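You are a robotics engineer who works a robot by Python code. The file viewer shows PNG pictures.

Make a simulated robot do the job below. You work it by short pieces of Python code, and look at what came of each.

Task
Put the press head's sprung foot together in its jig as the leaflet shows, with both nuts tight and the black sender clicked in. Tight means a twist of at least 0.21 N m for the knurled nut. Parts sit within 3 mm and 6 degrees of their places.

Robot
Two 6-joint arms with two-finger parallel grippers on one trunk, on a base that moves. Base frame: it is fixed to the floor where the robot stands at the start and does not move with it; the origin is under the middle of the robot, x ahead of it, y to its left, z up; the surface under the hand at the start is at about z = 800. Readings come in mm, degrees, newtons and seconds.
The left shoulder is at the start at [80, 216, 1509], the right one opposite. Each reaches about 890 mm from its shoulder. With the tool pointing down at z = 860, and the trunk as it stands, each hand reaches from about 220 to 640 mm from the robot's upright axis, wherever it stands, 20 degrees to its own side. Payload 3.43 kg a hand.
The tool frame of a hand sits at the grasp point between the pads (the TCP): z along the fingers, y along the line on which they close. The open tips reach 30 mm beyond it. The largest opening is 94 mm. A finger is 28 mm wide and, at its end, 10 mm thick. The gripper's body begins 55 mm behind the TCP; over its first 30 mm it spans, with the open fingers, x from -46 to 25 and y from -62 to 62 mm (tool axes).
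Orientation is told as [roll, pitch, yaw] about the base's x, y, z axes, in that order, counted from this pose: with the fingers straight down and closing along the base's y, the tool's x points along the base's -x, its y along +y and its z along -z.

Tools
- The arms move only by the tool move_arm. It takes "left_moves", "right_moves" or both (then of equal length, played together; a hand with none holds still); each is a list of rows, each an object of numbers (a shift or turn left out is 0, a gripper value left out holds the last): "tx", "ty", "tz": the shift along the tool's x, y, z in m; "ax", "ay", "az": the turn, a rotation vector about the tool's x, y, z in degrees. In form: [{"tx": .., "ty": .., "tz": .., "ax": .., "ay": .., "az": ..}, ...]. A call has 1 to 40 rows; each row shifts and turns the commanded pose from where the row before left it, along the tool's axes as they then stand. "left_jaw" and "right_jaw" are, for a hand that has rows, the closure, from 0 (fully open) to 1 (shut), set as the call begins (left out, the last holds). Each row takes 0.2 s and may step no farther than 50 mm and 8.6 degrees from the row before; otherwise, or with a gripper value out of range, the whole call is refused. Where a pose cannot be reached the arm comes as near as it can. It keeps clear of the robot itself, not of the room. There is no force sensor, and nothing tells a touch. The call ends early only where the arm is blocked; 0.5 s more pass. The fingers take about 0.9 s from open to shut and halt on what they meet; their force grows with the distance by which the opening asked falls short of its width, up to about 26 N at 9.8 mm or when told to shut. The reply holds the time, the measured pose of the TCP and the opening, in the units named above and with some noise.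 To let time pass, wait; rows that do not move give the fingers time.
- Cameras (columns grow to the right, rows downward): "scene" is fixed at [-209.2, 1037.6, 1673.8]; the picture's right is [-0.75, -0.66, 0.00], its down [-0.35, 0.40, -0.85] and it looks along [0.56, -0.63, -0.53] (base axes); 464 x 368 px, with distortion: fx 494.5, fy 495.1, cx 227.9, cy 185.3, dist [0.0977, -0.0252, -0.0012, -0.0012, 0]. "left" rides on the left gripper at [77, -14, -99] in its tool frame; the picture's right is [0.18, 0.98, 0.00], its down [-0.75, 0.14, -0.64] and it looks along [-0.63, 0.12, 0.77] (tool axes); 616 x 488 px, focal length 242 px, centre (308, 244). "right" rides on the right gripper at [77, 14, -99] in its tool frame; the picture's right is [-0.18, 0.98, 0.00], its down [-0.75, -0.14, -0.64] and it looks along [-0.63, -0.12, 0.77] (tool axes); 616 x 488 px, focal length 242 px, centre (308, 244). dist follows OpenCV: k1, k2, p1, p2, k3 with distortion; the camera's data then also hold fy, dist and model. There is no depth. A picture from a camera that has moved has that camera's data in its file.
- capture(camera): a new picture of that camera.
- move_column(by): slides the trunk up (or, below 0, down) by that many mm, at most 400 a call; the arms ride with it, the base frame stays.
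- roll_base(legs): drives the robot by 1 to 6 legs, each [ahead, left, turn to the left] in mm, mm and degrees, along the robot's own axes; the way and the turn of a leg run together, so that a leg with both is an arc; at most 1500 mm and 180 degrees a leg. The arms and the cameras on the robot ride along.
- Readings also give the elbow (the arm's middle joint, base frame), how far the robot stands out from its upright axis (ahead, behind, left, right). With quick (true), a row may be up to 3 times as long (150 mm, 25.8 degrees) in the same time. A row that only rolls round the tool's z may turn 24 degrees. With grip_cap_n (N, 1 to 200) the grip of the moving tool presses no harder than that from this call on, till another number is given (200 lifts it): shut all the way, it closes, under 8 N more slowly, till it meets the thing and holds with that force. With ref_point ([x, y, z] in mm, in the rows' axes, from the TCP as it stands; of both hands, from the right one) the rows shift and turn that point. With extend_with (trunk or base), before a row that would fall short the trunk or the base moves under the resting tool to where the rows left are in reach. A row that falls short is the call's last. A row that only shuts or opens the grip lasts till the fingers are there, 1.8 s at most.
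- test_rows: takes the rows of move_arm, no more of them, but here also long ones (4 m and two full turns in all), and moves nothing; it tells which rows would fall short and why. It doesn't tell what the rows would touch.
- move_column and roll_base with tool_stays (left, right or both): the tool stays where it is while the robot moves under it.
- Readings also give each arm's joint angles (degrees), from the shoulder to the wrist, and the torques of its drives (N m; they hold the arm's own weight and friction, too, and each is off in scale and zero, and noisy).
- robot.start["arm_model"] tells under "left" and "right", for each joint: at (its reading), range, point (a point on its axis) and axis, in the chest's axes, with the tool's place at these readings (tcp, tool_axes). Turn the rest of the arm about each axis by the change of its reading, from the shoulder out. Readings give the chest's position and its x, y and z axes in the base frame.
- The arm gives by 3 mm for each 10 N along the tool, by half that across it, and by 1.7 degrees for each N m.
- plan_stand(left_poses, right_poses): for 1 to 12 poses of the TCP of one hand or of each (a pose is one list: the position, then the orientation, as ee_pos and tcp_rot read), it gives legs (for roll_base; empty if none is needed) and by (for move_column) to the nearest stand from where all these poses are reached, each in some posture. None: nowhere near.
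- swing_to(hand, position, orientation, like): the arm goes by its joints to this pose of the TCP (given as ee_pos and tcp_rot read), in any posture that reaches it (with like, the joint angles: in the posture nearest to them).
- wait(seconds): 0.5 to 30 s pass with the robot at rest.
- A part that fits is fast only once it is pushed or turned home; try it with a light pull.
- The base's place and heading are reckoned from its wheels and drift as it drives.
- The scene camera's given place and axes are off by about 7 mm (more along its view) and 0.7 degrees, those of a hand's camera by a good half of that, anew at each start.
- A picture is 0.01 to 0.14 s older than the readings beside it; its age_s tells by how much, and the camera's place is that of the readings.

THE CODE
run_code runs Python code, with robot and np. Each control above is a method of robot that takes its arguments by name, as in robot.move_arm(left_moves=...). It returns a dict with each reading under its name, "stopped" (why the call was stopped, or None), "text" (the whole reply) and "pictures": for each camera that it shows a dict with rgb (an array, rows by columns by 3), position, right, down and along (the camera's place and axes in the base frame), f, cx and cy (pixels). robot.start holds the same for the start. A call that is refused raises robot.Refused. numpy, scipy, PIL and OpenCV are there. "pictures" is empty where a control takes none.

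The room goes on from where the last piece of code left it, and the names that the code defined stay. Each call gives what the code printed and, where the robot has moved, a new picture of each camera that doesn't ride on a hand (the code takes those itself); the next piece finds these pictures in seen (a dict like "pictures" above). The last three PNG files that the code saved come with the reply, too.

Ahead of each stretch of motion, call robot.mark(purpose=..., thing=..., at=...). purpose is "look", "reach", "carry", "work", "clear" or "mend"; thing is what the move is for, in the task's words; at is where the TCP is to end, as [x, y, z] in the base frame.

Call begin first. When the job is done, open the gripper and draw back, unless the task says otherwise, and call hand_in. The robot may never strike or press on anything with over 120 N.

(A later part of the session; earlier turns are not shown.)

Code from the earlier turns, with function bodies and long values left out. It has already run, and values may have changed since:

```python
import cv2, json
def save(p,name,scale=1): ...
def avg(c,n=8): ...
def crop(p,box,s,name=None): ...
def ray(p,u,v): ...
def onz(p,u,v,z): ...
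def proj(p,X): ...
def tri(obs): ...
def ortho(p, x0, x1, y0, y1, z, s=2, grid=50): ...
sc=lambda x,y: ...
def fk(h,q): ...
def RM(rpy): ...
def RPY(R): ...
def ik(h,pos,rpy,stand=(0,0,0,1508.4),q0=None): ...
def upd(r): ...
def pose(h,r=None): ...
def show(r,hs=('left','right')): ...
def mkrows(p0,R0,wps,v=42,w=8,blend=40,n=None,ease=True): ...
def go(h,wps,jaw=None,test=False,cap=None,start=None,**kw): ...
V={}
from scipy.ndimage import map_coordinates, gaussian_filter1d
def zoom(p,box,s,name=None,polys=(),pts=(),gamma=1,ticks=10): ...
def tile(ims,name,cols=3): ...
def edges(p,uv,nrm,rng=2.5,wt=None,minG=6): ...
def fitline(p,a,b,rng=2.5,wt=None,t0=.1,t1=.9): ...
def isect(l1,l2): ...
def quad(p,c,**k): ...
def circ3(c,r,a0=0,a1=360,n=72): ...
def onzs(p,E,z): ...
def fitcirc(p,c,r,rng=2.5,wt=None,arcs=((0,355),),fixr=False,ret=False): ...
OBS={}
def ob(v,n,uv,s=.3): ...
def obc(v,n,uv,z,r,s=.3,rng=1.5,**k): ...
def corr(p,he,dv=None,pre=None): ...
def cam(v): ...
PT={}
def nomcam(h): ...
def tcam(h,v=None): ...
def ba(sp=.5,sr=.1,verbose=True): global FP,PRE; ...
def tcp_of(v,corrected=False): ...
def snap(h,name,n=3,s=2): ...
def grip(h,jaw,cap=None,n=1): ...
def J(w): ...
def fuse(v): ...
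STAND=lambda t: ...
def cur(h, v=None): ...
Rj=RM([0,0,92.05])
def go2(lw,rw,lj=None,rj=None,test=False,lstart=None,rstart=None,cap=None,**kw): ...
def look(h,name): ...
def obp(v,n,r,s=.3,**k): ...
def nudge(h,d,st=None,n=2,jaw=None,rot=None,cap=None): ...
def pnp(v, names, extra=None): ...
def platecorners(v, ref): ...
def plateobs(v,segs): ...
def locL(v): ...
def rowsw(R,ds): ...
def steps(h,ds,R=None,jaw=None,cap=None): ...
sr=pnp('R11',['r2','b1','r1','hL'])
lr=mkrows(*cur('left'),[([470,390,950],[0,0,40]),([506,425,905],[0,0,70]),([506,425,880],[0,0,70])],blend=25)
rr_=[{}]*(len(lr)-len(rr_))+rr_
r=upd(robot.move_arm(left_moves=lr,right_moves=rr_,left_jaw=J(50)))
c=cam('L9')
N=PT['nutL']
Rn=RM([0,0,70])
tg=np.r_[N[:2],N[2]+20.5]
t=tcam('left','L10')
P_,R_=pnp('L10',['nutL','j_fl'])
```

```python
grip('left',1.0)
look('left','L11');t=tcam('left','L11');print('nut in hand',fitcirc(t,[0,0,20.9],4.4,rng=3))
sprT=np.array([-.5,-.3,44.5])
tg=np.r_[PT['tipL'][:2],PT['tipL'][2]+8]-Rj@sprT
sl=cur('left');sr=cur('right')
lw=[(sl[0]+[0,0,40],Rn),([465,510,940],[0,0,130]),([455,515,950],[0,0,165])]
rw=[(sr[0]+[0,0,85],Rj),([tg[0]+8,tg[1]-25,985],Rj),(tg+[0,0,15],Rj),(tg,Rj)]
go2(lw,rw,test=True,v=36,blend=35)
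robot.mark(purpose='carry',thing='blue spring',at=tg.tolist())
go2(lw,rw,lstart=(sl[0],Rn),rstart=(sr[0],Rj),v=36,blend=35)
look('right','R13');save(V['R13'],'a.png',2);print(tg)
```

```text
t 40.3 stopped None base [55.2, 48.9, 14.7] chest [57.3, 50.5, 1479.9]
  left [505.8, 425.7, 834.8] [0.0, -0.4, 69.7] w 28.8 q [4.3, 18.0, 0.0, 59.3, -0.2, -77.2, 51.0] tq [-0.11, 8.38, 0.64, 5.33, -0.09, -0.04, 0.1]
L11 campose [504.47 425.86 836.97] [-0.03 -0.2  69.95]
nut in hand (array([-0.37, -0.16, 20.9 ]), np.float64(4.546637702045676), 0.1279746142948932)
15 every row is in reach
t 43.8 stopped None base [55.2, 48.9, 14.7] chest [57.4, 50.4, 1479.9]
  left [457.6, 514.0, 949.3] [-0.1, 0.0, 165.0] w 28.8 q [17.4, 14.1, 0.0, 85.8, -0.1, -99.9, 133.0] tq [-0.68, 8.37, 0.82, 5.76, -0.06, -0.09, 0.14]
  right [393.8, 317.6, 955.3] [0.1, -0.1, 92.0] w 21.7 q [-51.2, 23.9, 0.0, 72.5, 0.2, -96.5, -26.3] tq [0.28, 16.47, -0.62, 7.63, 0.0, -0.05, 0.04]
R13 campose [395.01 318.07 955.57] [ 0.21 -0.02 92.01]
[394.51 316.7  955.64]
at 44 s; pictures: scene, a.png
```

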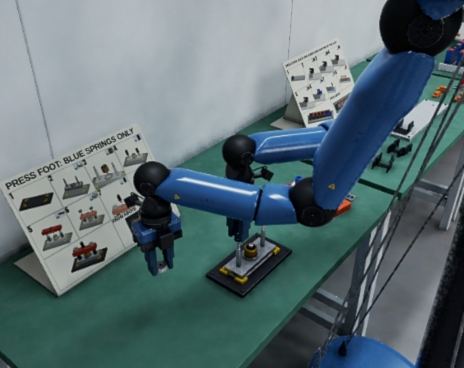

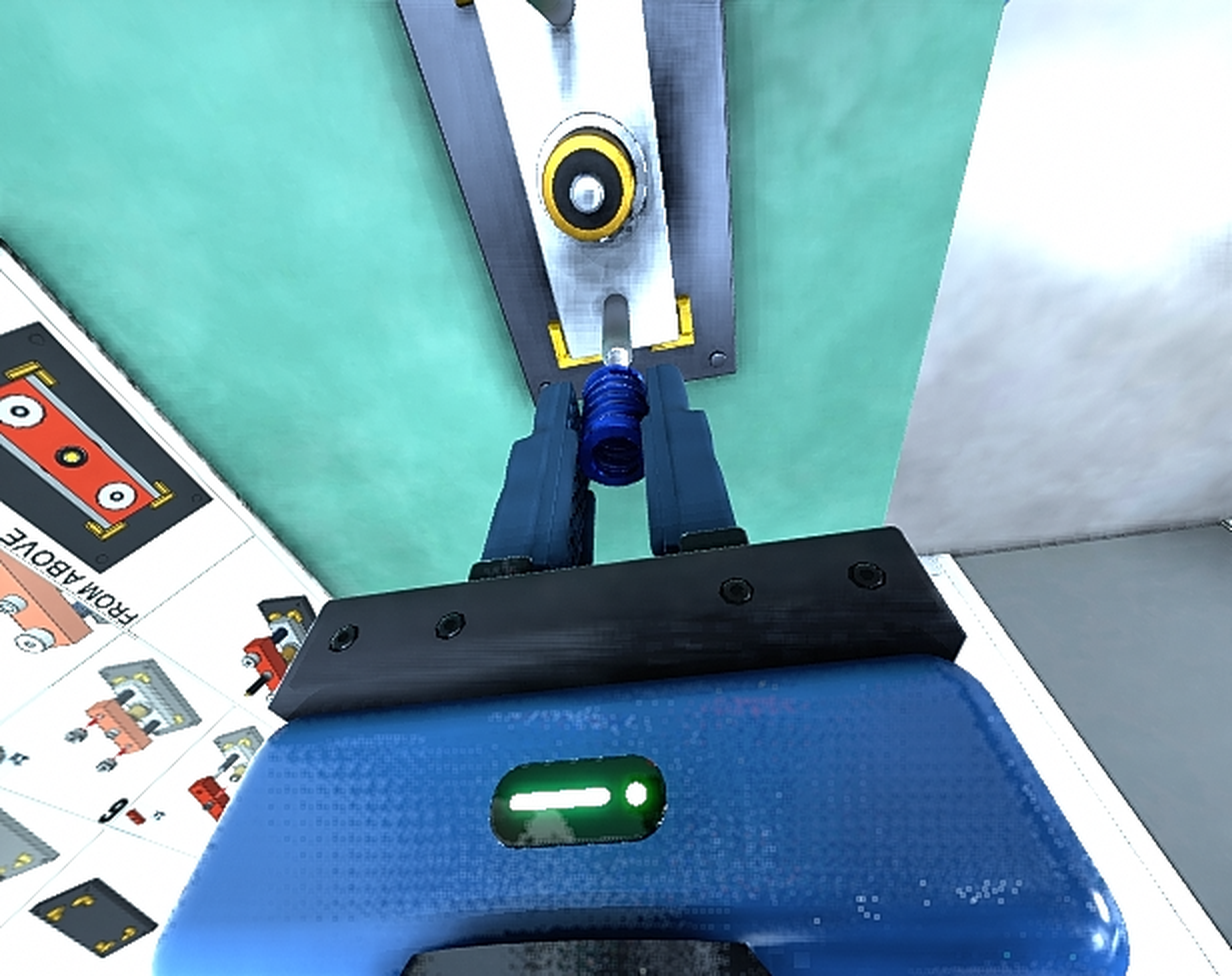

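```python
obp('R13','j_nl',4.2,rng=2.5,s=.4)
ns=plateobs('R13',{('P1','P2'):(.3,.85),('P2','P3'):(.03,.3),('P3','P0'):(.15,.7)})
P_,R_=pnp('R13',ns+['j_nl']);c=cam('R13');t=tcam('right','R13');print(P_,RPY(R_))
cc=fitcirc(c,[396.3,265.3,856],12.9,rng=2.5);print('disc',cc,'ring outer',fitcirc(c,[396,265.5,834.5],22.5,rng=2,arcs=((-200,20),)))
cl=fitcirc(cam('L8'),[396.8,264.4,856],12.7)[0]
print('cell disc tri',tri([(c,*proj(c,cc[0])[0]),(cam('L8'),*proj(cam('L8'),cl)[0])]))
print('before',PT['crim'],fitcirc(cam('R7'),[538,230,825],13),fitcirc(cam('L3'),[538,230,825],12.7),PT['p0'],PT['P0'],PT['j_fr'])
pb=fitcirc(c,[*PT['tipL'][:2],830.3],6,rng=2,arcs=((-160,-20),),fixr=True);print('pin base',pb)
sb=fitcirc(t,[0,0,44.5],11,rng=2.5,arcs=((-60,-15),(15,60)),fixr=True);print(sb,P_+R_@sb[0])
zoom('R13',(255,40,365,250),6,'a.png',polys=[proj(c,circ3([*PT['tipL'][:2],z],r_)) for z,r_ in[(830.3,6),(882,6),(903,4)]]+[proj(t,circ3(sb[0],11))])
```

```text
R13 j_nl [358.99 179.86] c [343.32 361.8  812.65] r 4.14 e 0.24
pnp [ 0.58 -0.26 -0.04 -0.02 -0.03 -0.07] [[0.4, 0.9], [-0.4, -1.2], [-0.2, 0.0]]
[395.13 317.53 955.37] [ 0.12 -0.03 91.94]
disc (array([397.07, 265.1 , 856.  ]), np.float64(12.903974844188234), 0.06330471571526708) ring outer (array([395.73, 265.25, 834.5 ]), np.float64(21.599196408738738), 0.26791319286491344)
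cell disc tri (array([396.9 , 264.81, 857.77]), [0.1, 0.1])
before [537.84 229.65 824.82] (array([538.35, 229.99, 825.  ]), np.float64(13.071555458671993), 0.10727457185626488) (array([537.9 , 229.64, 825.  ]), np.float64(12.686858363151629), 0.05480006586532671) [ 818.71 -188.22  818.3 ] [425.89 191.83 830.2 ] [448.81 169.44 812.65]
pin base (array([394.59, 317.02, 830.3 ]), 6, 0.06623000057817796)
(array([-0.93, -1.12, 44.5 ]), 11, 0.06999805558103755) [396.12 318.51 910.87]
at 44 s; pictures: a.png
```

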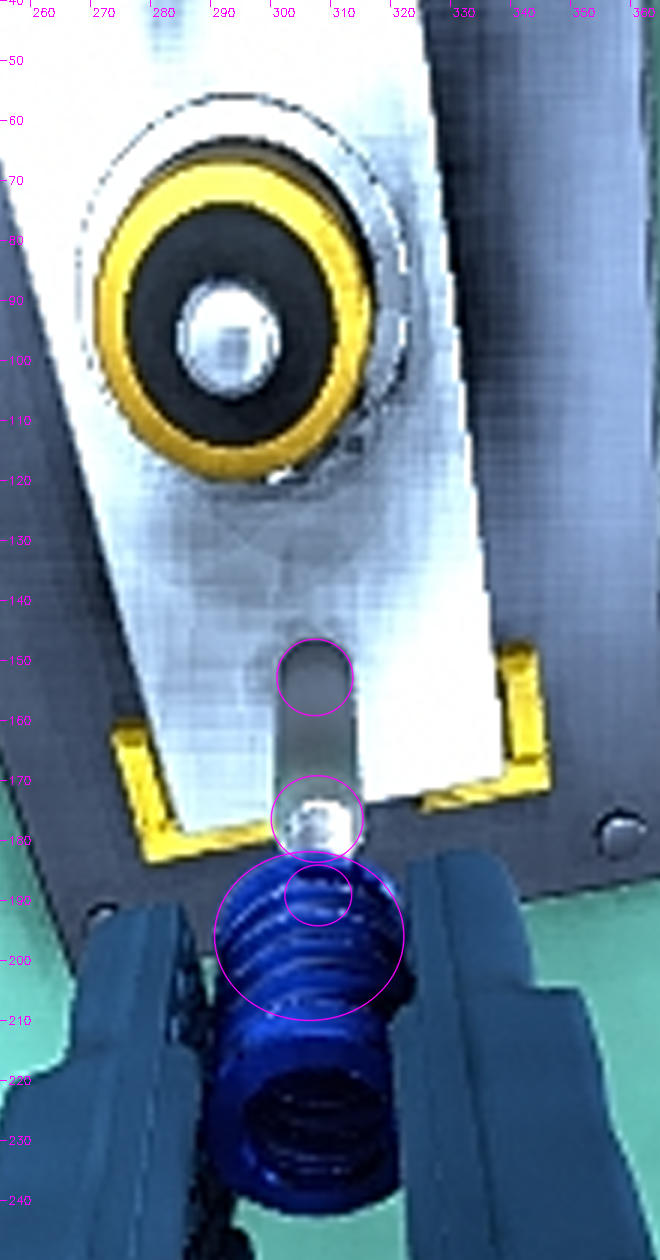

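```python
t6=tcam('left','L6')
for z in (41,42,43,44): print('bottom',z,fitcirc(t6,[1.2,0,z],17,rng=2.5,arcs=((-45,45),),fixr=True))
print('rim',fitcirc(t6,[1.2,0,17.5],17,rng=2,arcs=((135,225),),fixr=True))
def radial(p,c,az,r0,r1,w=12):
    rs=np.arange(r0,r1,.25);out=[]
    for r_ in rs:
        uv=proj(p,circ3(c,r_,az-w,az+w,9));out.append(map_coordinates(p['rgb'][...,2].astype(float),[uv[:,1],uv[:,0]],order=3).mean())
    return rs,np.array(out)
import matplotlib;matplotlib.use('Agg');import matplotlib.pyplot as plt
fig,ax=plt.subplots(4,1,figsize=(11,11))
for a,(v,az) in zip(ax,[('R13',270),('L8',135),('L7',135),('L6',135)]):
    rs,o=radial(cam(v),[395.9,265.4,835.5],az,10,30);a.plot(rs,o);a.set_title(v);a.grid()
plt.tight_layout();plt.savefig('a.png')
for z in(834,835.5,837):
    print(z,fitcirc(cam('R9'),[395.9,265.4,z],17.8,rng=1.2),fitcirc(cam('R8'),[395.9,265.4,z],17.8,rng=1.5,arcs=((-110,-70),(60,270))))
```

```text
bottom 41 (array([ 3.13,  0.51, 41.  ]), 17, 0.10601166378051019)
bottom 42 (array([ 2.72,  0.74, 42.  ]), 17, 0.11829245814258016)
bottom 43 (array([ 2.3 ,  0.92, 43.  ]), 17, 0.1320536883662431)
bottom 44 (array([ 1.87,  1.04, 44.  ]), 17, 0.14492406863603335)
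rim (array([ 1.6,  0.6, 17.5]), 17, 0.16047925554227227)
Traceback (most recent call last):
  File "code40", line 10, in <module>
    import matplotlib;matplotlib.use('Agg');import matplotlib.pyplot as plt
    ^^^^^^^^^^^^^^^^^
ModuleNotFoundError: No module named 'matplotlib'
at 44 s; pictures: none, as the robot has not moved
```

```python
for v,az in [('R13',270),('R8',275),('R8',95),('L8',135),('L7',135),('L6',135)]:
    rs,o=radial(cam(v),[395.9,265.4,835.5],az,14,27);print(v,az,' '.join('%.1f:%d'%(a,b) for a,b in zip(rs[::2],o[::2])))
ims=[]
for v in ['R8','R9','R13','L6','L7','L8']:
    im=ortho(cam(v),366,426,235.4,295.4,835.5,7,grid=0)
    for r_ in (17.7,22): 
        for a in np.radians(np.arange(0,360,10)): cv2.circle(im,(int(round(210+7*r_*np.cos(a))),int(round(210+7*r_*np.sin(a)))),1,(255,0,255),-1)
    ims.append(im)
tile(ims,'a.png')
```

```text
R13 270 14.0:130 14.5:150 15.0:127 15.5:77 16.0:59 16.5:82 17.0:80 17.5:46 18.0:149 18.5:265 19.0:253 19.5:254 20.0:255 20.5:251 21.0:267 21.5:210 22.0:144 22.5:251 23.0:257 23.5:253 24.0:255 24.5:254 25.0:254 25.5:254 26.0:254 26.5:254
R8 275 14.0:86 14.5:82 15.0:78 15.5:75 16.0:64 16.5:80 17.0:130 17.5:138 18.0:129 18.5:131 19.0:133 19.5:125 20.0:123 20.5:207 21.0:220 21.5:119 22.0:121 22.5:140 23.0:141 23.5:144 24.0:141 24.5:133 25.0:142 25.5:152 26.0:154 26.5:156
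R8 95 14.0:56 14.5:61 15.0:66 15.5:72 16.0:76 16.5:80 17.0:82 17.5:73 18.0:80 18.5:149 19.0:223 19.5:230 20.0:212 20.5:211 21.0:214 21.5:215 22.0:219 22.5:215 23.0:194 23.5:175 24.0:177 24.5:189 25.0:194 25.5:195 26.0:196 26.5:199
L8 135 14.0:10 14.5:7 15.0:3 15.5:21 16.0:72 16.5:137 17.0:194 17.5:222 18.0:227 18.5:226 19.0:228 19.5:230 20.0:220 20.5:184 21.0:130 21.5:96 22.0:109 22.5:163 23.0:213 23.5:231 24.0:232 24.5:231 25.0:232 25.5:235 26.0:239 26.5:242
L7 135 14.0:3 14.5:3 15.0:3 15.5:2 16.0:24 16.5:76 17.0:127 17.5:149 18.0:150 18.5:150 19.0:148 19.5:149 20.0:166 20.5:186 21.0:156 21.5:97 22.0:65 22.5:65 23.0:95 23.5:149 24.0:179 24.5:181 25.0:179 25.5:183 26.0:186 26.5:191
L6 135 14.0:6 14.5:5 15.0:6 15.5:4 16.0:25 16.5:80 17.0:132 17.5:151 18.0:149 18.5:148 19.0:151 19.5:162 20.0:174 20.5:169 21.0:132 21.5:87 22.0:64 22.5:71 23.0:111 23.5:156 24.0:173 24.5:173 25.0:176 25.5:181 26.0:185 26.5:187
at 44 s; pictures: a.png
```

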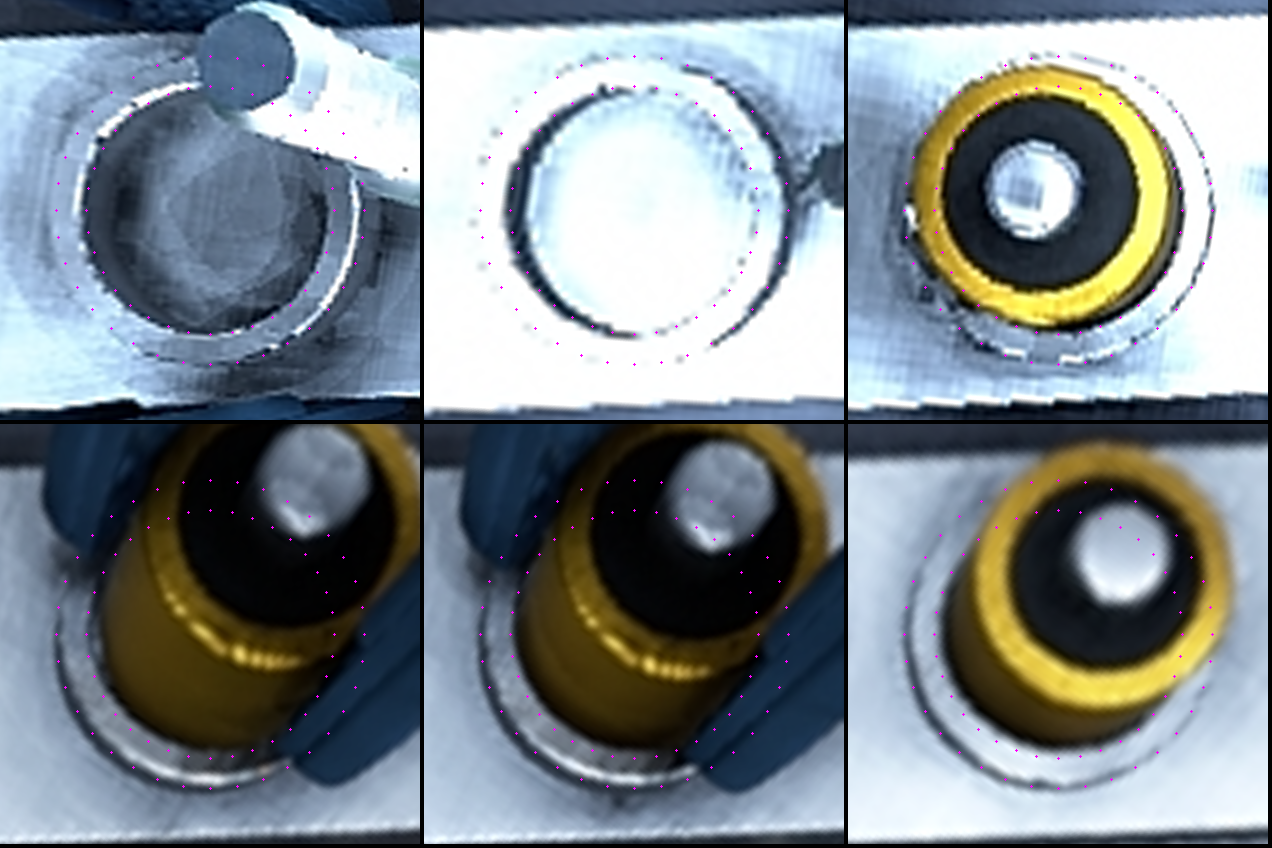

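```python
robot.mark(purpose='carry',thing='blue spring',at=[394.2,316.3,875])
steps('right',[[-.9,-1.2,-4],[0,0,-8],[0,0,-10],[0,0,-12],[0,0,-14],[0,0,-14],[0,0,-10],[0,0,-5],[0,0,-2.5]],R=Rj)
look('right','R14');t=tcam('right','R14')
print(fitcirc(t,[0,0,44.5],11,rng=2.5,arcs=((-60,60),),fixr=True),fitcirc(t,[0,0,6.5],11,rng=2.5,arcs=((130,215),),fixr=True))
zoom('R14',(230,110,390,290),6,'a.png')
```

```text
t 46.0 stopped None base [55.2, 48.9, 14.7] chest [57.5, 51.1, 1479.9]
  right [394.1, 316.5, 876.2] [0.0, -0.1, 92.0] w 21.7 q [-51.3, 25.6, 0.0, 55.3, 0.1, -80.8, -26.2] tq [-1.23, 15.18, -0.24, 5.79, 0.26, -0.55, 0.06]
R14 campose [393.1  316.96 877.07] [-0.03 -0.19 91.88]
(array([-1.02, -0.57, 44.5 ]), 11, 0.11148762220439856) (array([-0.9 , -1.14,  6.5 ]), 11, 0.307452177150064)
at 46 s; pictures: scene, a.png
```

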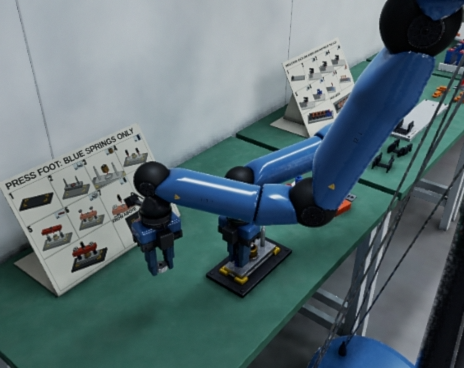

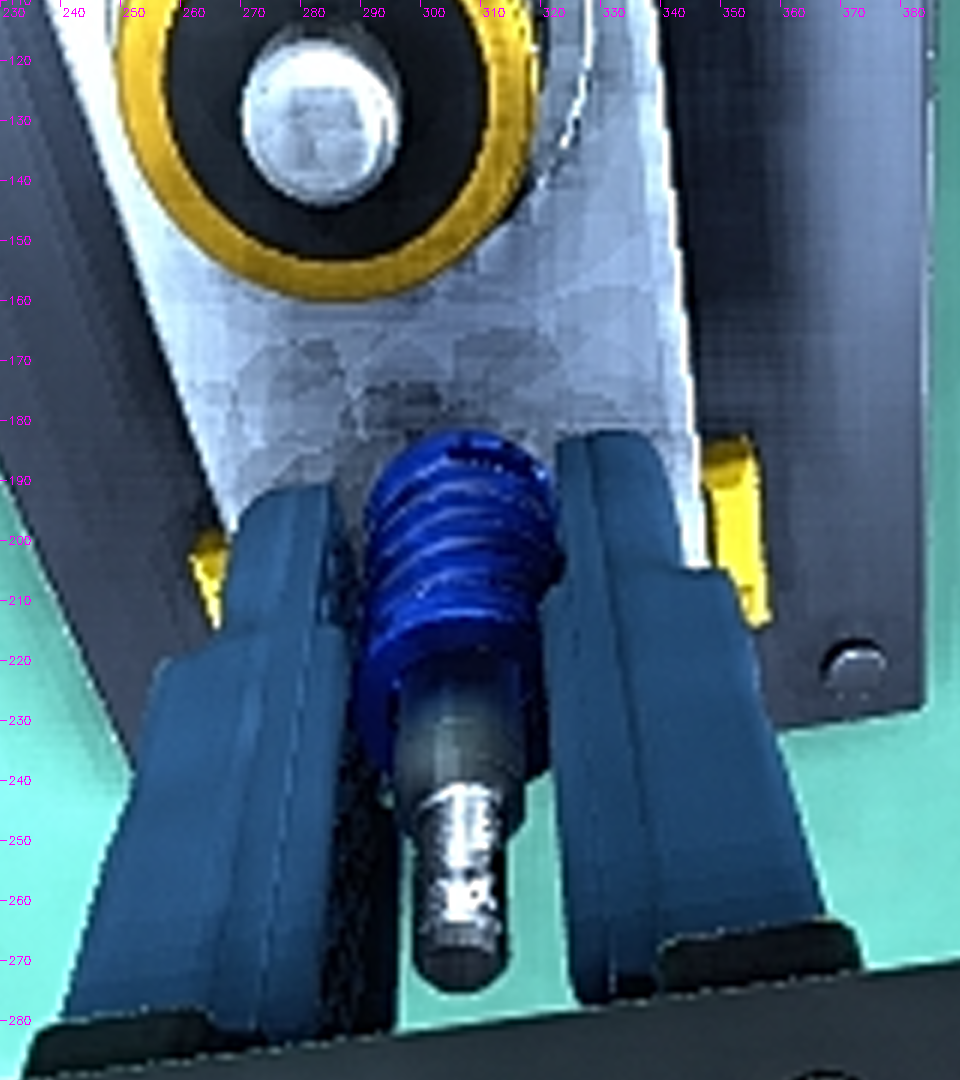

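```python
st=cur('right');B2=PT['b2'].copy();print(B2)
robot.mark(purpose='clear',thing='blue spring',at=[394,316,950])
rows=[{},{}]+mkrows(st[0],Rj,[(st[0]+[0,0,95],Rj),([B2[0]-10,B2[1]+35,950],Rj),([B2[0],B2[1],915],Rj),([B2[0],B2[1],890],Rj)],v=44,blend=30)
r=upd(robot.move_arm(right_moves=rows[:5],right_jaw=J(40))) if False else None
robot.mark(purpose='reach',thing='second blue spring',at=[B2[0],B2[1],890])
r=upd(robot.move_arm(right_moves=rows,right_jaw=J(40)));show(r,('right',))
look('right','R15');save(V['R15'],'a.png',2)
for n in ['b2','r2']:obp('R15',n,6.9,rng=2.5)
obp('R15','hR',6.4,rng=2.5,s=.4)
P_,R_=pnp('R15',['b2','r2','hR']);print(P_,RPY(R_),(B2-P_)@R_)
```

```text
[ 510.32 -120.55  842.34]
t 50.1 stopped None base [55.2, 48.9, 14.7] chest [57.2, 50.8, 1479.9]
  right [509.3, -122.9, 888.0] [0.0, -0.2, 92.1] w 39.8 q [12.2, -5.7, 0.0, 98.5, 0.2, -92.9, -89.6] tq [-0.2, 7.58, -0.09, 7.19, -0.14, 0.15, 0.07]
R15 campose [ 509.42 -123.84  886.95] [ 0.05 -0.19 91.91]
R15 b2 [307.35 197.85] c [ 510.03 -120.77  842.34] r 7.07 e 0.11
R15 r2 [320.57 257.81] c [507.83 -61.34 842.24] r 6.89 e 0.15
R15 hR [524.14 159.18] c [ 351.85 -115.23  820.68] r 6.50 e 0.06
pnp [ 0.22 -0.21  0.69  0.01 -0.    0.03] [[-0.1, 0.0], [-0.0, 0.1], [0.1, -0.1]]
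[ 509.55 -123.56  888.18] [ 0.02 -0.21 92.03] [-2.82 -0.89 45.84]
at 50 s; pictures: scene, a.png
```

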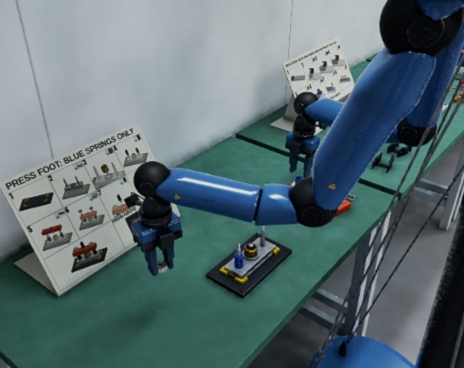

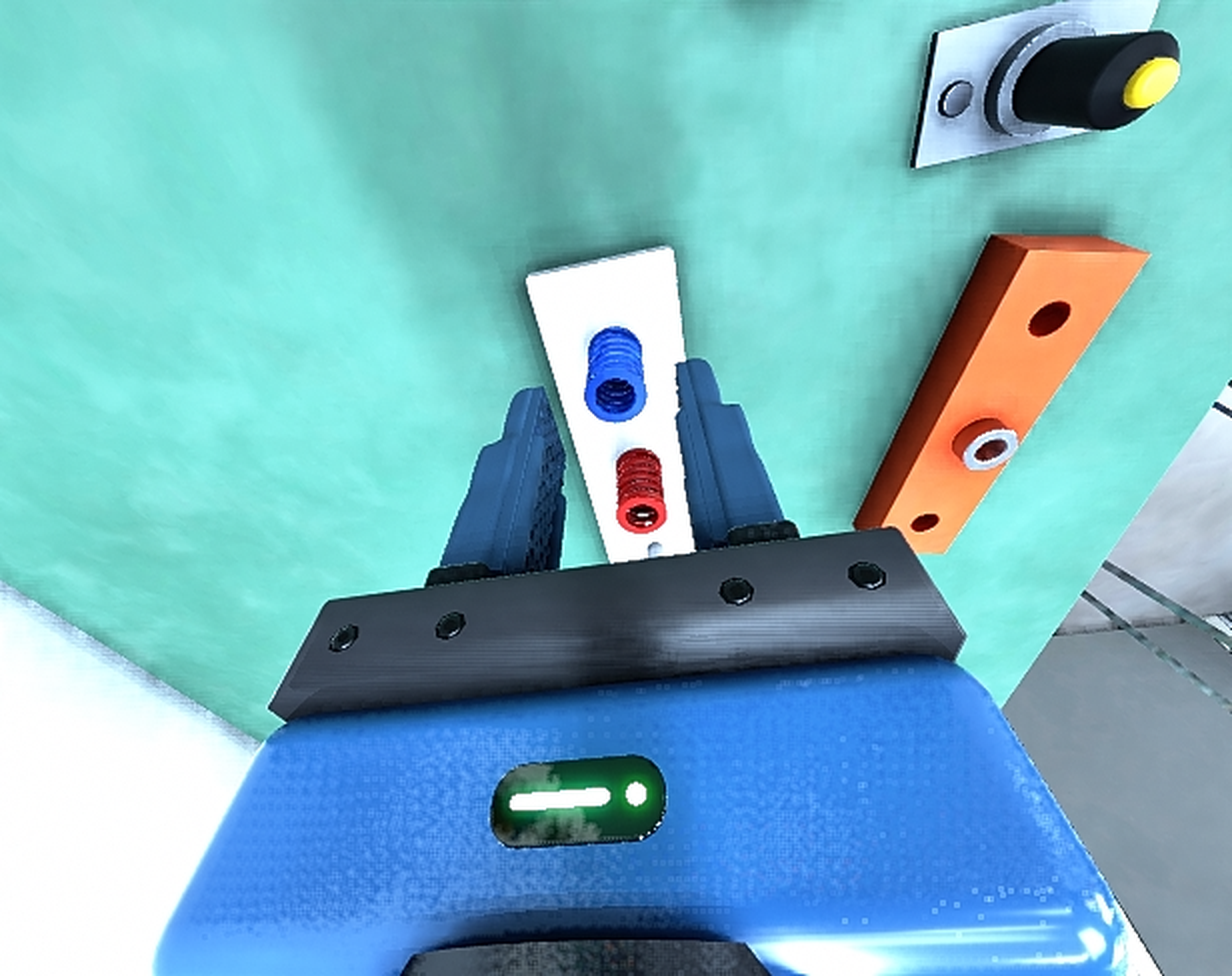

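```python
tg=B2+[0,0,6.5]
robot.mark(purpose='reach',thing='second blue spring',at=tg.tolist())
go('right',[(tg+[0,0,20],Rj),(tg,Rj)],start=(P_,Rj),v=16)
grip('right',1.0)
look('right','R16');t=tcam('right','R16')
sb=fitcirc(t,[0,0,44.5],11,rng=3,arcs=((-60,60),),fixr=True);print(sb,fitcirc(t,[0,0,6.5],11,rng=3,arcs=((130,215),),fixr=True))
zoom('R16',(240,150,380,280),6,'b.png',polys=[proj(t,circ3(sb[0],11))])
sr=cur('right')
tg=np.r_[PT['tipR'][:2],PT['tipR'][2]+8]-Rj@[-.5,-.3,44.5]
robot.mark(purpose='carry',thing='second blue spring',at=tg.tolist())
go('right',[(sr[0]+[0,0,85],Rj),([tg[0]+8,tg[1]-25,985],Rj),(tg+[0,0,15],Rj),(tg,Rj)],start=(sr[0],Rj),v=38,blend=35)
look('right','R17');save(V['R17'],'a.png',2);print(tg)
```

```text
t 51.3 stopped None base [55.2, 48.9, 14.7] chest [57.4, 50.7, 1479.9]
  right [511.8, -118.8, 850.3] [0.0, -0.1, 92.0] w 39.8 q [11.3, -4.6, 0.0, 90.5, 0.1, -85.9, -88.8] tq [0.52, 7.51, 0.04, 7.51, -0.06, 0.15, 0.06]
t 52.0 stopped None base [55.2, 48.9, 14.7] chest [57.3, 50.6, 1479.8]
  right [512.0, -119.7, 848.8] [0.0, -0.1, 92.0] w 21.6 q [11.3, -4.6, 0.0, 90.3, 0.1, -85.7, -88.8] tq [-0.09, 7.74, -0.27, 6.94, -0.08, 0.03, -0.01]
R16 campose [ 511.59 -118.91  849.39] [ 0.02 -0.15 91.89]
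(array([ 0.61, -0.35, 44.5 ]), 11, 0.05435390343844482) (array([ 1.76, -0.27,  6.5 ]), 11, 0.10151540562142536)
t 55.3 stopped None base [55.2, 48.9, 14.7] chest [57.4, 50.4, 1479.9]
  right [396.4, 215.0, 954.1] [0.0, -0.2, 92.0] w 21.7 q [-45.3, 8.5, 0.0, 94.1, 0.1, -102.5, -32.2] tq [0.06, 11.51, -0.03, 7.79, -0.01, 0.05, 0.01]
R17 campose [394.31 215.09 952.73] [ 0.06 -0.25 91.98]
[397.44 213.63 955.62]
at 55 s; pictures: scene, b.png, a.png
```

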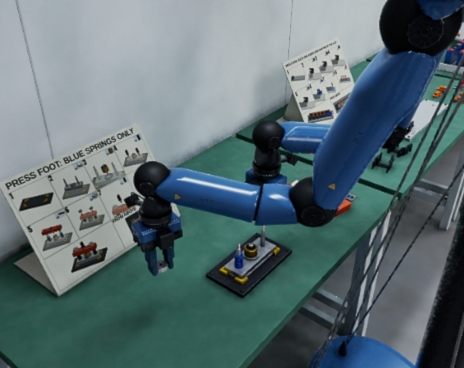

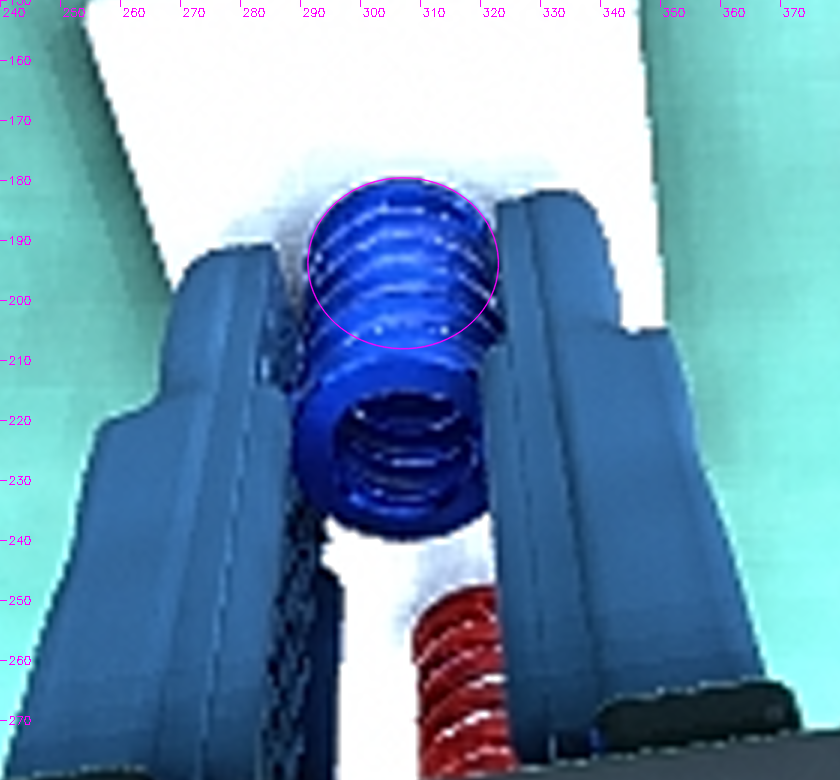

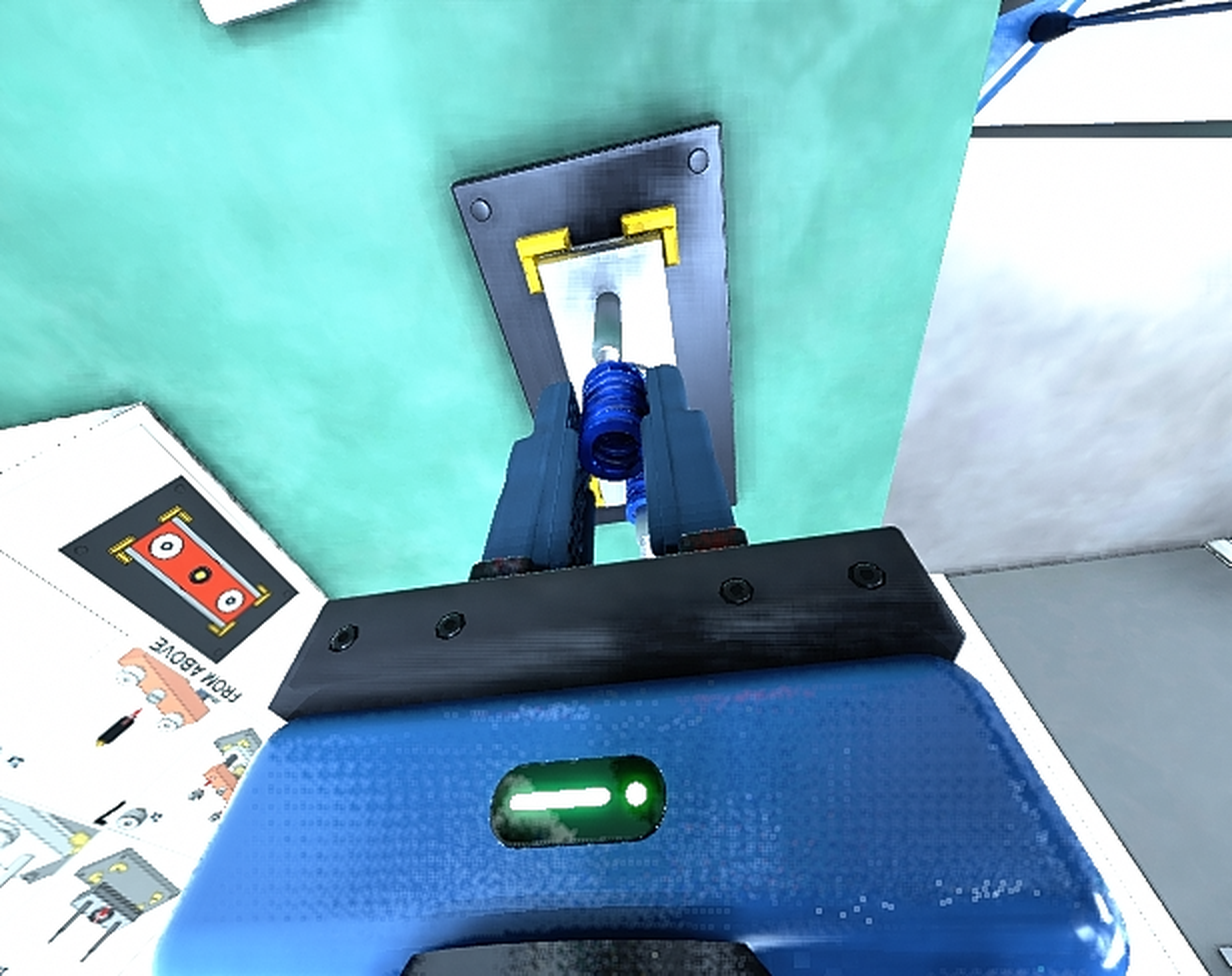

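```python
for n in ['j_fr','j_nr']:obp('R17',n,4.2,rng=3,s=.35)
P_,R_=pnp('R17',['j_fr','j_nr']);c=cam('R17');t=tcam('right','R17');print(P_,RPY(R_))
pb=fitcirc(c,[*PT['tipR'][:2],830.3],6,rng=2,arcs=((-160,-20),),fixr=True);print('pin base',pb,PT['tipR'])
sb=fitcirc(t,[.6,-.3,44.5],11,rng=2.5,arcs=((-60,-15),(15,60)),fixr=True);print(sb,P_+R_@[1,-.35,44.5])
zoom('R17',(255,110,365,250),6,'a.png',polys=[proj(c,circ3([*PT['tipR'][:2],z],r_)) for z,r_ in[(830.3,6),(882,6),(903,4)]]+[proj(t,circ3(sb[0],11))])
```

```text
R17 j_fr [239.38 105.3 ] c [449.68 169.26 812.65] r 4.24 e 0.17
R17 j_nr [349.41  80.24] c [351.28 165.68 812.62] r 4.10 e 0.18
pnp [-0.72  0.19  0.21  0.02  0.06 -0.02] [[-0.1, -0.1], [0.2, 0.1]]
[394.56 215.26 953.64] [ 0.09 -0.25 91.97]
pin base (array([397.45, 213.27, 830.3 ]), 6, 0.050598390663377124) [397.72 214.14 903.12]
(array([ 0.46, -0.38, 44.5 ]), 11, 0.08819277246978885) [394.87 214.46 909.13]
at 55 s; pictures: a.png
```

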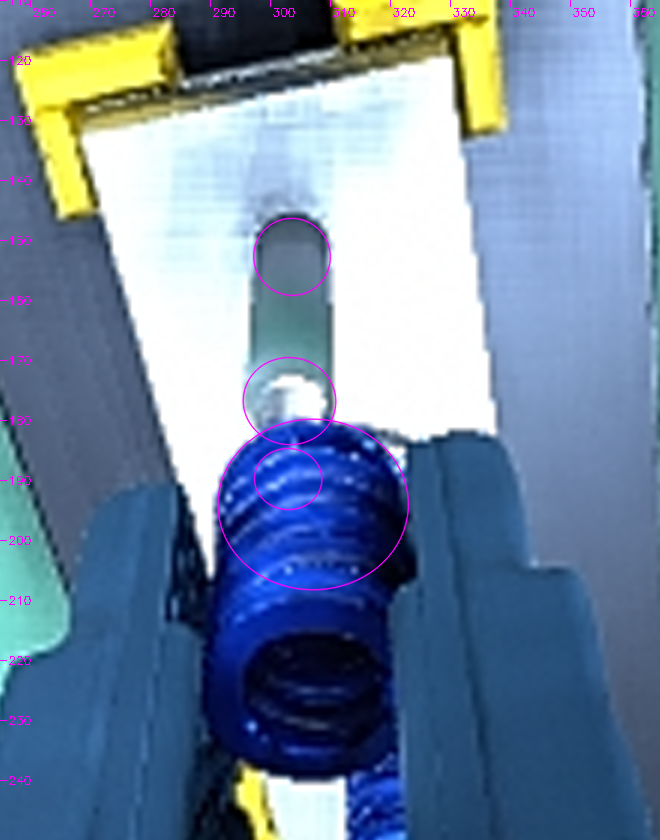

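```python
robot.mark(purpose='carry',thing='second blue spring',at=[397.2,214.6,876])
steps('right',[[2.3,-.6,-1.5],[0,0,-6],[0,0,-10],[0,0,-12],[0,0,-15],[0,0,-15],[0,0,-11],[0,0,-5.5],[0,0,-2.5]],R=Rj)
look('right','R18');t=tcam('right','R18')
print(fitcirc(t,[.6,0,44.5],11,rng=2.5,arcs=((-60,60),),fixr=True))
zoom('R18',(230,110,390,290),6,'a.png')
```

```text
t 57.3 stopped None base [55.2, 49.0, 14.7] chest [58.0, 51.1, 1478.2]
  right [398.2, 213.5, 878.6] [0.0, -0.2, 92.1] w 21.7 q [-44.6, 8.7, 0.0, 80.2, 0.1, -88.7, -32.9] tq [1.08, 10.57, -0.22, 6.86, -0.43, -0.27, 0.05]
R18 campose [398.73 213.86 878.42] [-0.   -0.24 91.96]
(array([ 0.65, -0.23, 44.5 ]), 11, 0.1326697615900274)
at 57 s; pictures: scene, a.png
```

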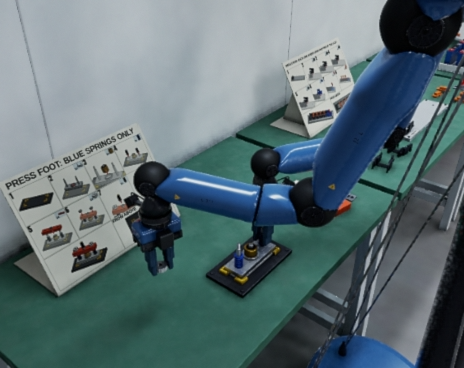

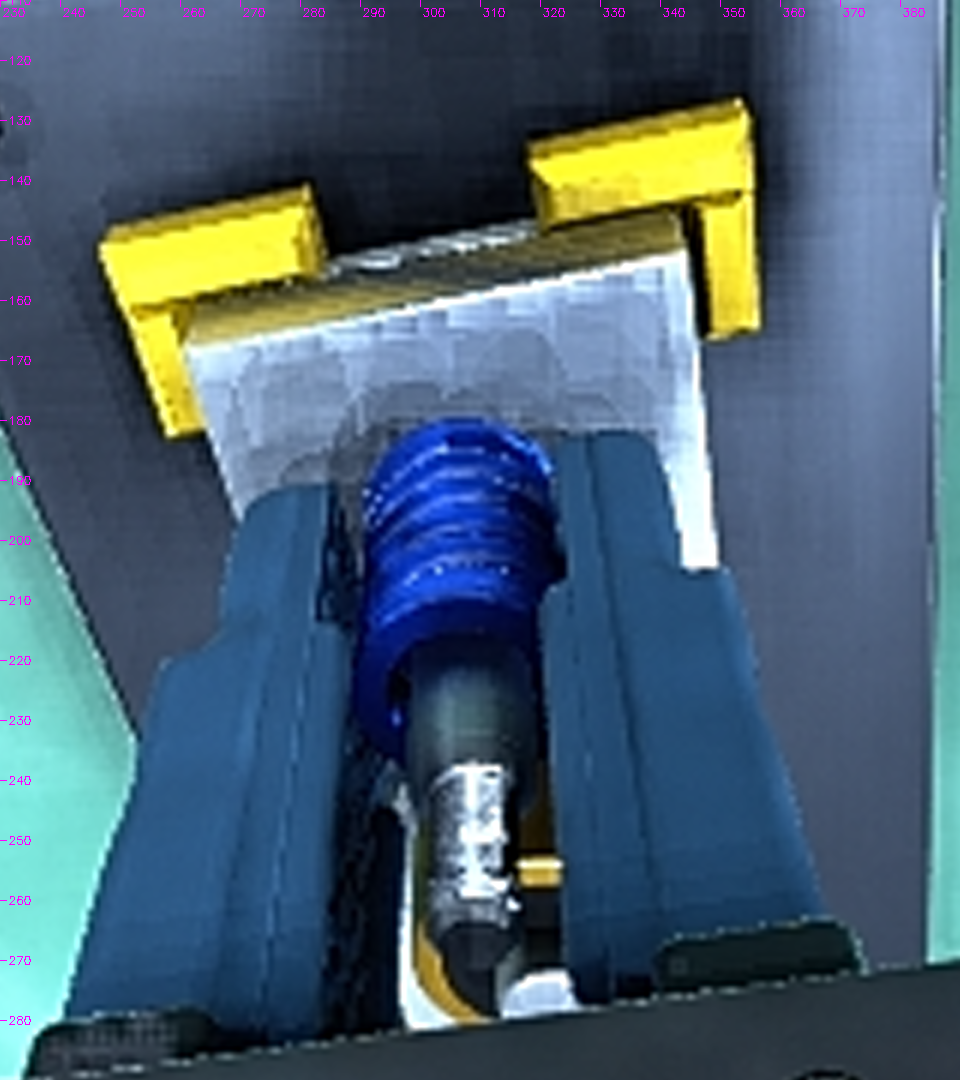

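```python
steps('right',[[-.5,0,-2.5]],R=Rj)
st=cur('right')
BC=(PT['hL']+PT['hR'])/2;d=PT['hL']-PT['hR'];byaw=np.degrees(np.arctan2(d[1],d[0]));print(BC,byaw,np.linalg.norm(d));Rb=RM([0,0,byaw])
robot.mark(purpose='reach',thing='orange bar',at=[BC[0],BC[1],890])
rows=[{},{}]+mkrows(st[0],Rj,[(st[0]+[0,0,90],Rj),([BC[0]+3,BC[1]+35,950],Rb),([BC[0],BC[1],915],Rb),([BC[0],BC[1],890],Rb)],v=42,blend=30)
r=upd(robot.move_arm(right_moves=rows,right_jaw=J(62)));show(r,('right',))
look('right','R19');save(V['R19'],'a.png',2)
crop(avg('scene',4),(195,215,305,305),8,'b.png')
```

```text
t 57.8 stopped None base [55.2, 48.9, 14.7] chest [58.1, 50.9, 1478.1]
  right [397.9, 213.7, 875.2] [0.0, -0.1, 92.0] w 21.7 q [-44.7, 8.8, 0.0, 79.7, 0.1, -88.3, -32.8] tq [0.02, 10.92, -0.31, 7.26, -0.14, -0.22, 0.03]
[360.51 -64.12 820.67] 79.89365568129807 103.75409420003717
t 61.3 stopped None base [55.2, 48.9, 14.7] chest [58.7, 50.5, 1479.6]
  right [361.0, -64.1, 890.8] [0.2, -0.1, 79.7] w 61.5 q [-8.3, -27.0, 0.0, 115.8, 0.2, -88.9, -57.0] tq [-0.49, 0.89, -0.16, 7.61, -0.15, 0.02, 0.13]
R19 campose [360.2  -65.01 889.74] [ 0.27 -0.22 79.79]
at 61 s; pictures: scene, a.png, b.png
```

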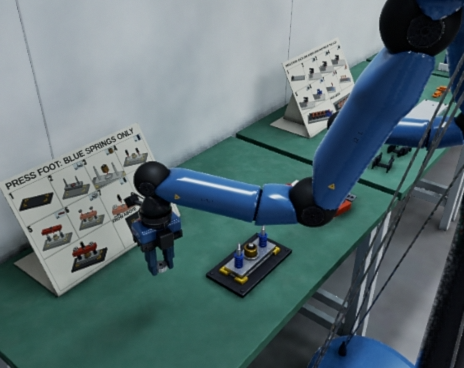

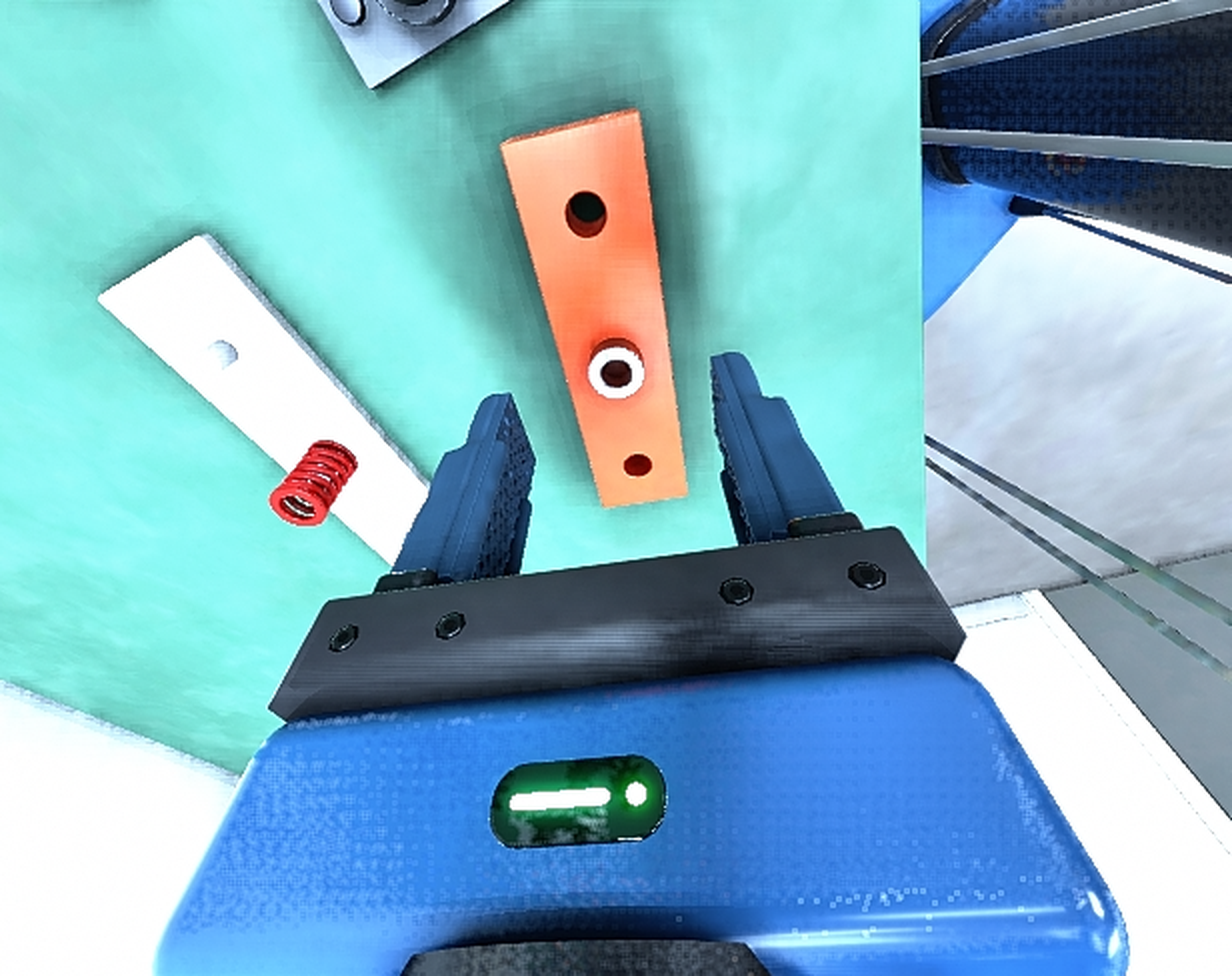

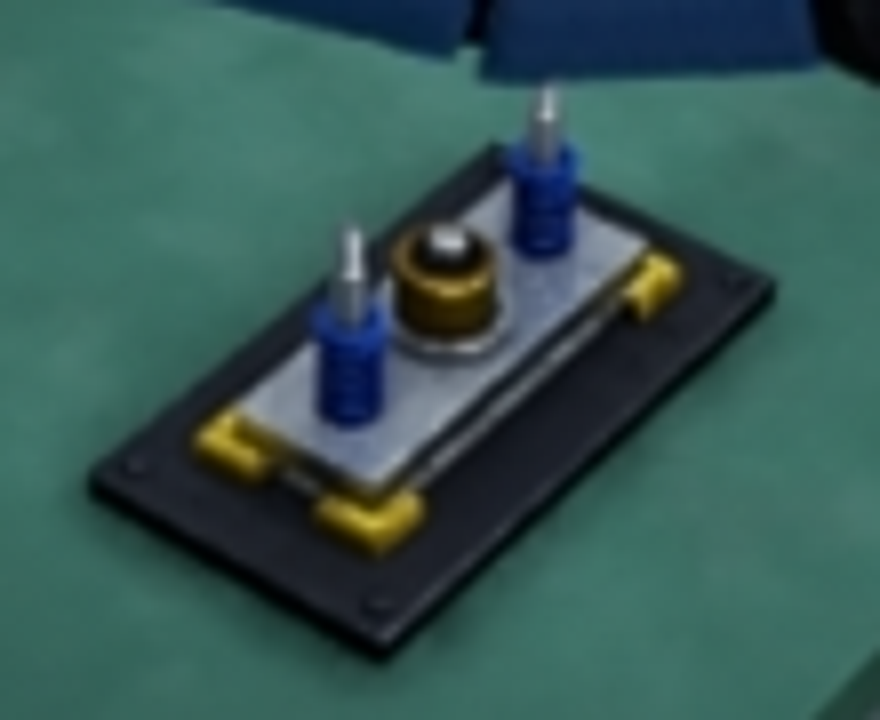

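```python
for n in ['hL','hR']:obp('R19',n,6.5,rng=2.5)
obp('R19','r2',6.9,rng=2,s=.5);obp('R15','hL',6.5,rng=2,s=.4)
ob('R19','c_fr',(49,149.5),.6);ob('R15','c_fr',(263.2,138),.6);ob('R15','c_nr',(337,124.3),.6)
obc('R19','sock',(308,186),828,11.5,s=.4);obc('R15','sock',(495,224.7),828,11.5,s=.4);obc('R10','sock',(553,29),828,11.5,s=.5);obc('R0','sock',(360,23.5),828,11.5,s=.4)
for k in list(OBS):
    if k[0]=='R15' and k[1]=='b2':pass
ba(sp=.8,sr=.1,verbose=0)
for n in ['hL','hR','sock','c_fr','b2','tipL','tipR','P0','j_fr']:print(n,PT[n])
P_,R_=tcp_of('R19',True);c=cam('R19');print(P_,RPY(R_))
qb=quad('R19',[(249.5,73),(319.7,56),(344.3,248),(302,254)],rng=2,t0=.1,t1=.9);Wb=onzs(c,qb,PT['hL'][2]);print(Wb,Wb.mean(0),np.linalg.norm(Wb-np.roll(Wb,1,0),axis=1))
d=Wb[2]+Wb[3]-Wb[0]-Wb[1];print(np.degrees(np.arctan2(d[1],d[0])));d=PT['hL']-PT['hR'];print(np.degrees(np.arctan2(d[1],d[0])),np.linalg.norm(d))
print(fitcirc(c,PT['sock'],6.5),fitcirc(c,PT['sock'],11.5))
tile([zoom('R19',(285,160,330,205),12),zoom('R10',(515,0,585,60),9,gamma=.7)],'a.png',2)
zoom('R15',(450,0,600,90),7,'b.png',gamma=.6)
```

```text
R19 hL [318.41 232.31] c [369.9  -12.33 820.66] r 6.44 e 0.09
R19 hR [292.54 107.11] c [ 351.57 -113.89  820.68] r 6.65 e 0.04
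R19 r2 [146.74 253.25] c [509.14 -60.83 842.24] r 5.98 e 0.26
R15 hL [461.94 260.93] c [369.78 -13.34 820.66] r 6.38 e 0.11
R19 sock [307.7  186.42] c [361.24 -62.06 828.  ] r 10.52 e 0.09
R15 sock [494.94 224.7 ] c [358.47 -62.24 828.  ] r 10.77 e 0.19
R10 sock [552.19  29.42] c [358.62 -63.75 828.  ] r 10.48 e 0.17
R0 sock [360.33  23.73] c [360.73 -63.68 828.  ] r 10.22 e 0.18
cost 154.0 dof 242
HE L [-2.32 -3.87 -1.67  0.03  0.32  0.15] [0.3  0.52 0.65 0.14 0.09 0.07]
HE R [-0.23  1.44 -7.48 -0.29  0.03  0.45] [0.28 0.49 0.69 0.11 0.08 0.07]
pre [ 0.53  0.85 -0.12] fp [-0.22  0.49  0.15] fing 0.62 0.3
hL [369.6  -12.77 820.28]
hR [ 351.28 -114.74  820.31]
sock [360.55 -63.87 830.21]
c_fr [ 539.27 -154.04  804.57]
b2 [ 510.36 -120.31  842.03]
tipL [394.62 317.14 903.14]
tipR [397.84 214.44 903.13]
P0 [426.1  192.07 830.24]
j_fr [448.88 169.62 812.64]
[360.21 -65.38 890.44] [ 0.23 -0.11 79.75]
[[ 367.79 -140.66  820.28]
 [ 326.6  -133.12  820.28]
 [ 353.26   13.72  820.28]
 [ 394.39    6.17  820.28]] [360.51 -63.47 820.28] [149.22  41.87 149.24  41.82]
79.7224190214761
79.81442065182605 103.59893941938383
(array([360.46, -63.77, 830.21]), np.float64(5.8478109723255445), 0.10189548336734289) (array([360.48, -63.9 , 830.21]), np.float64(10.383191036543652), 0.09293124610268944)
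at 61 s; pictures: a.png, b.png
```

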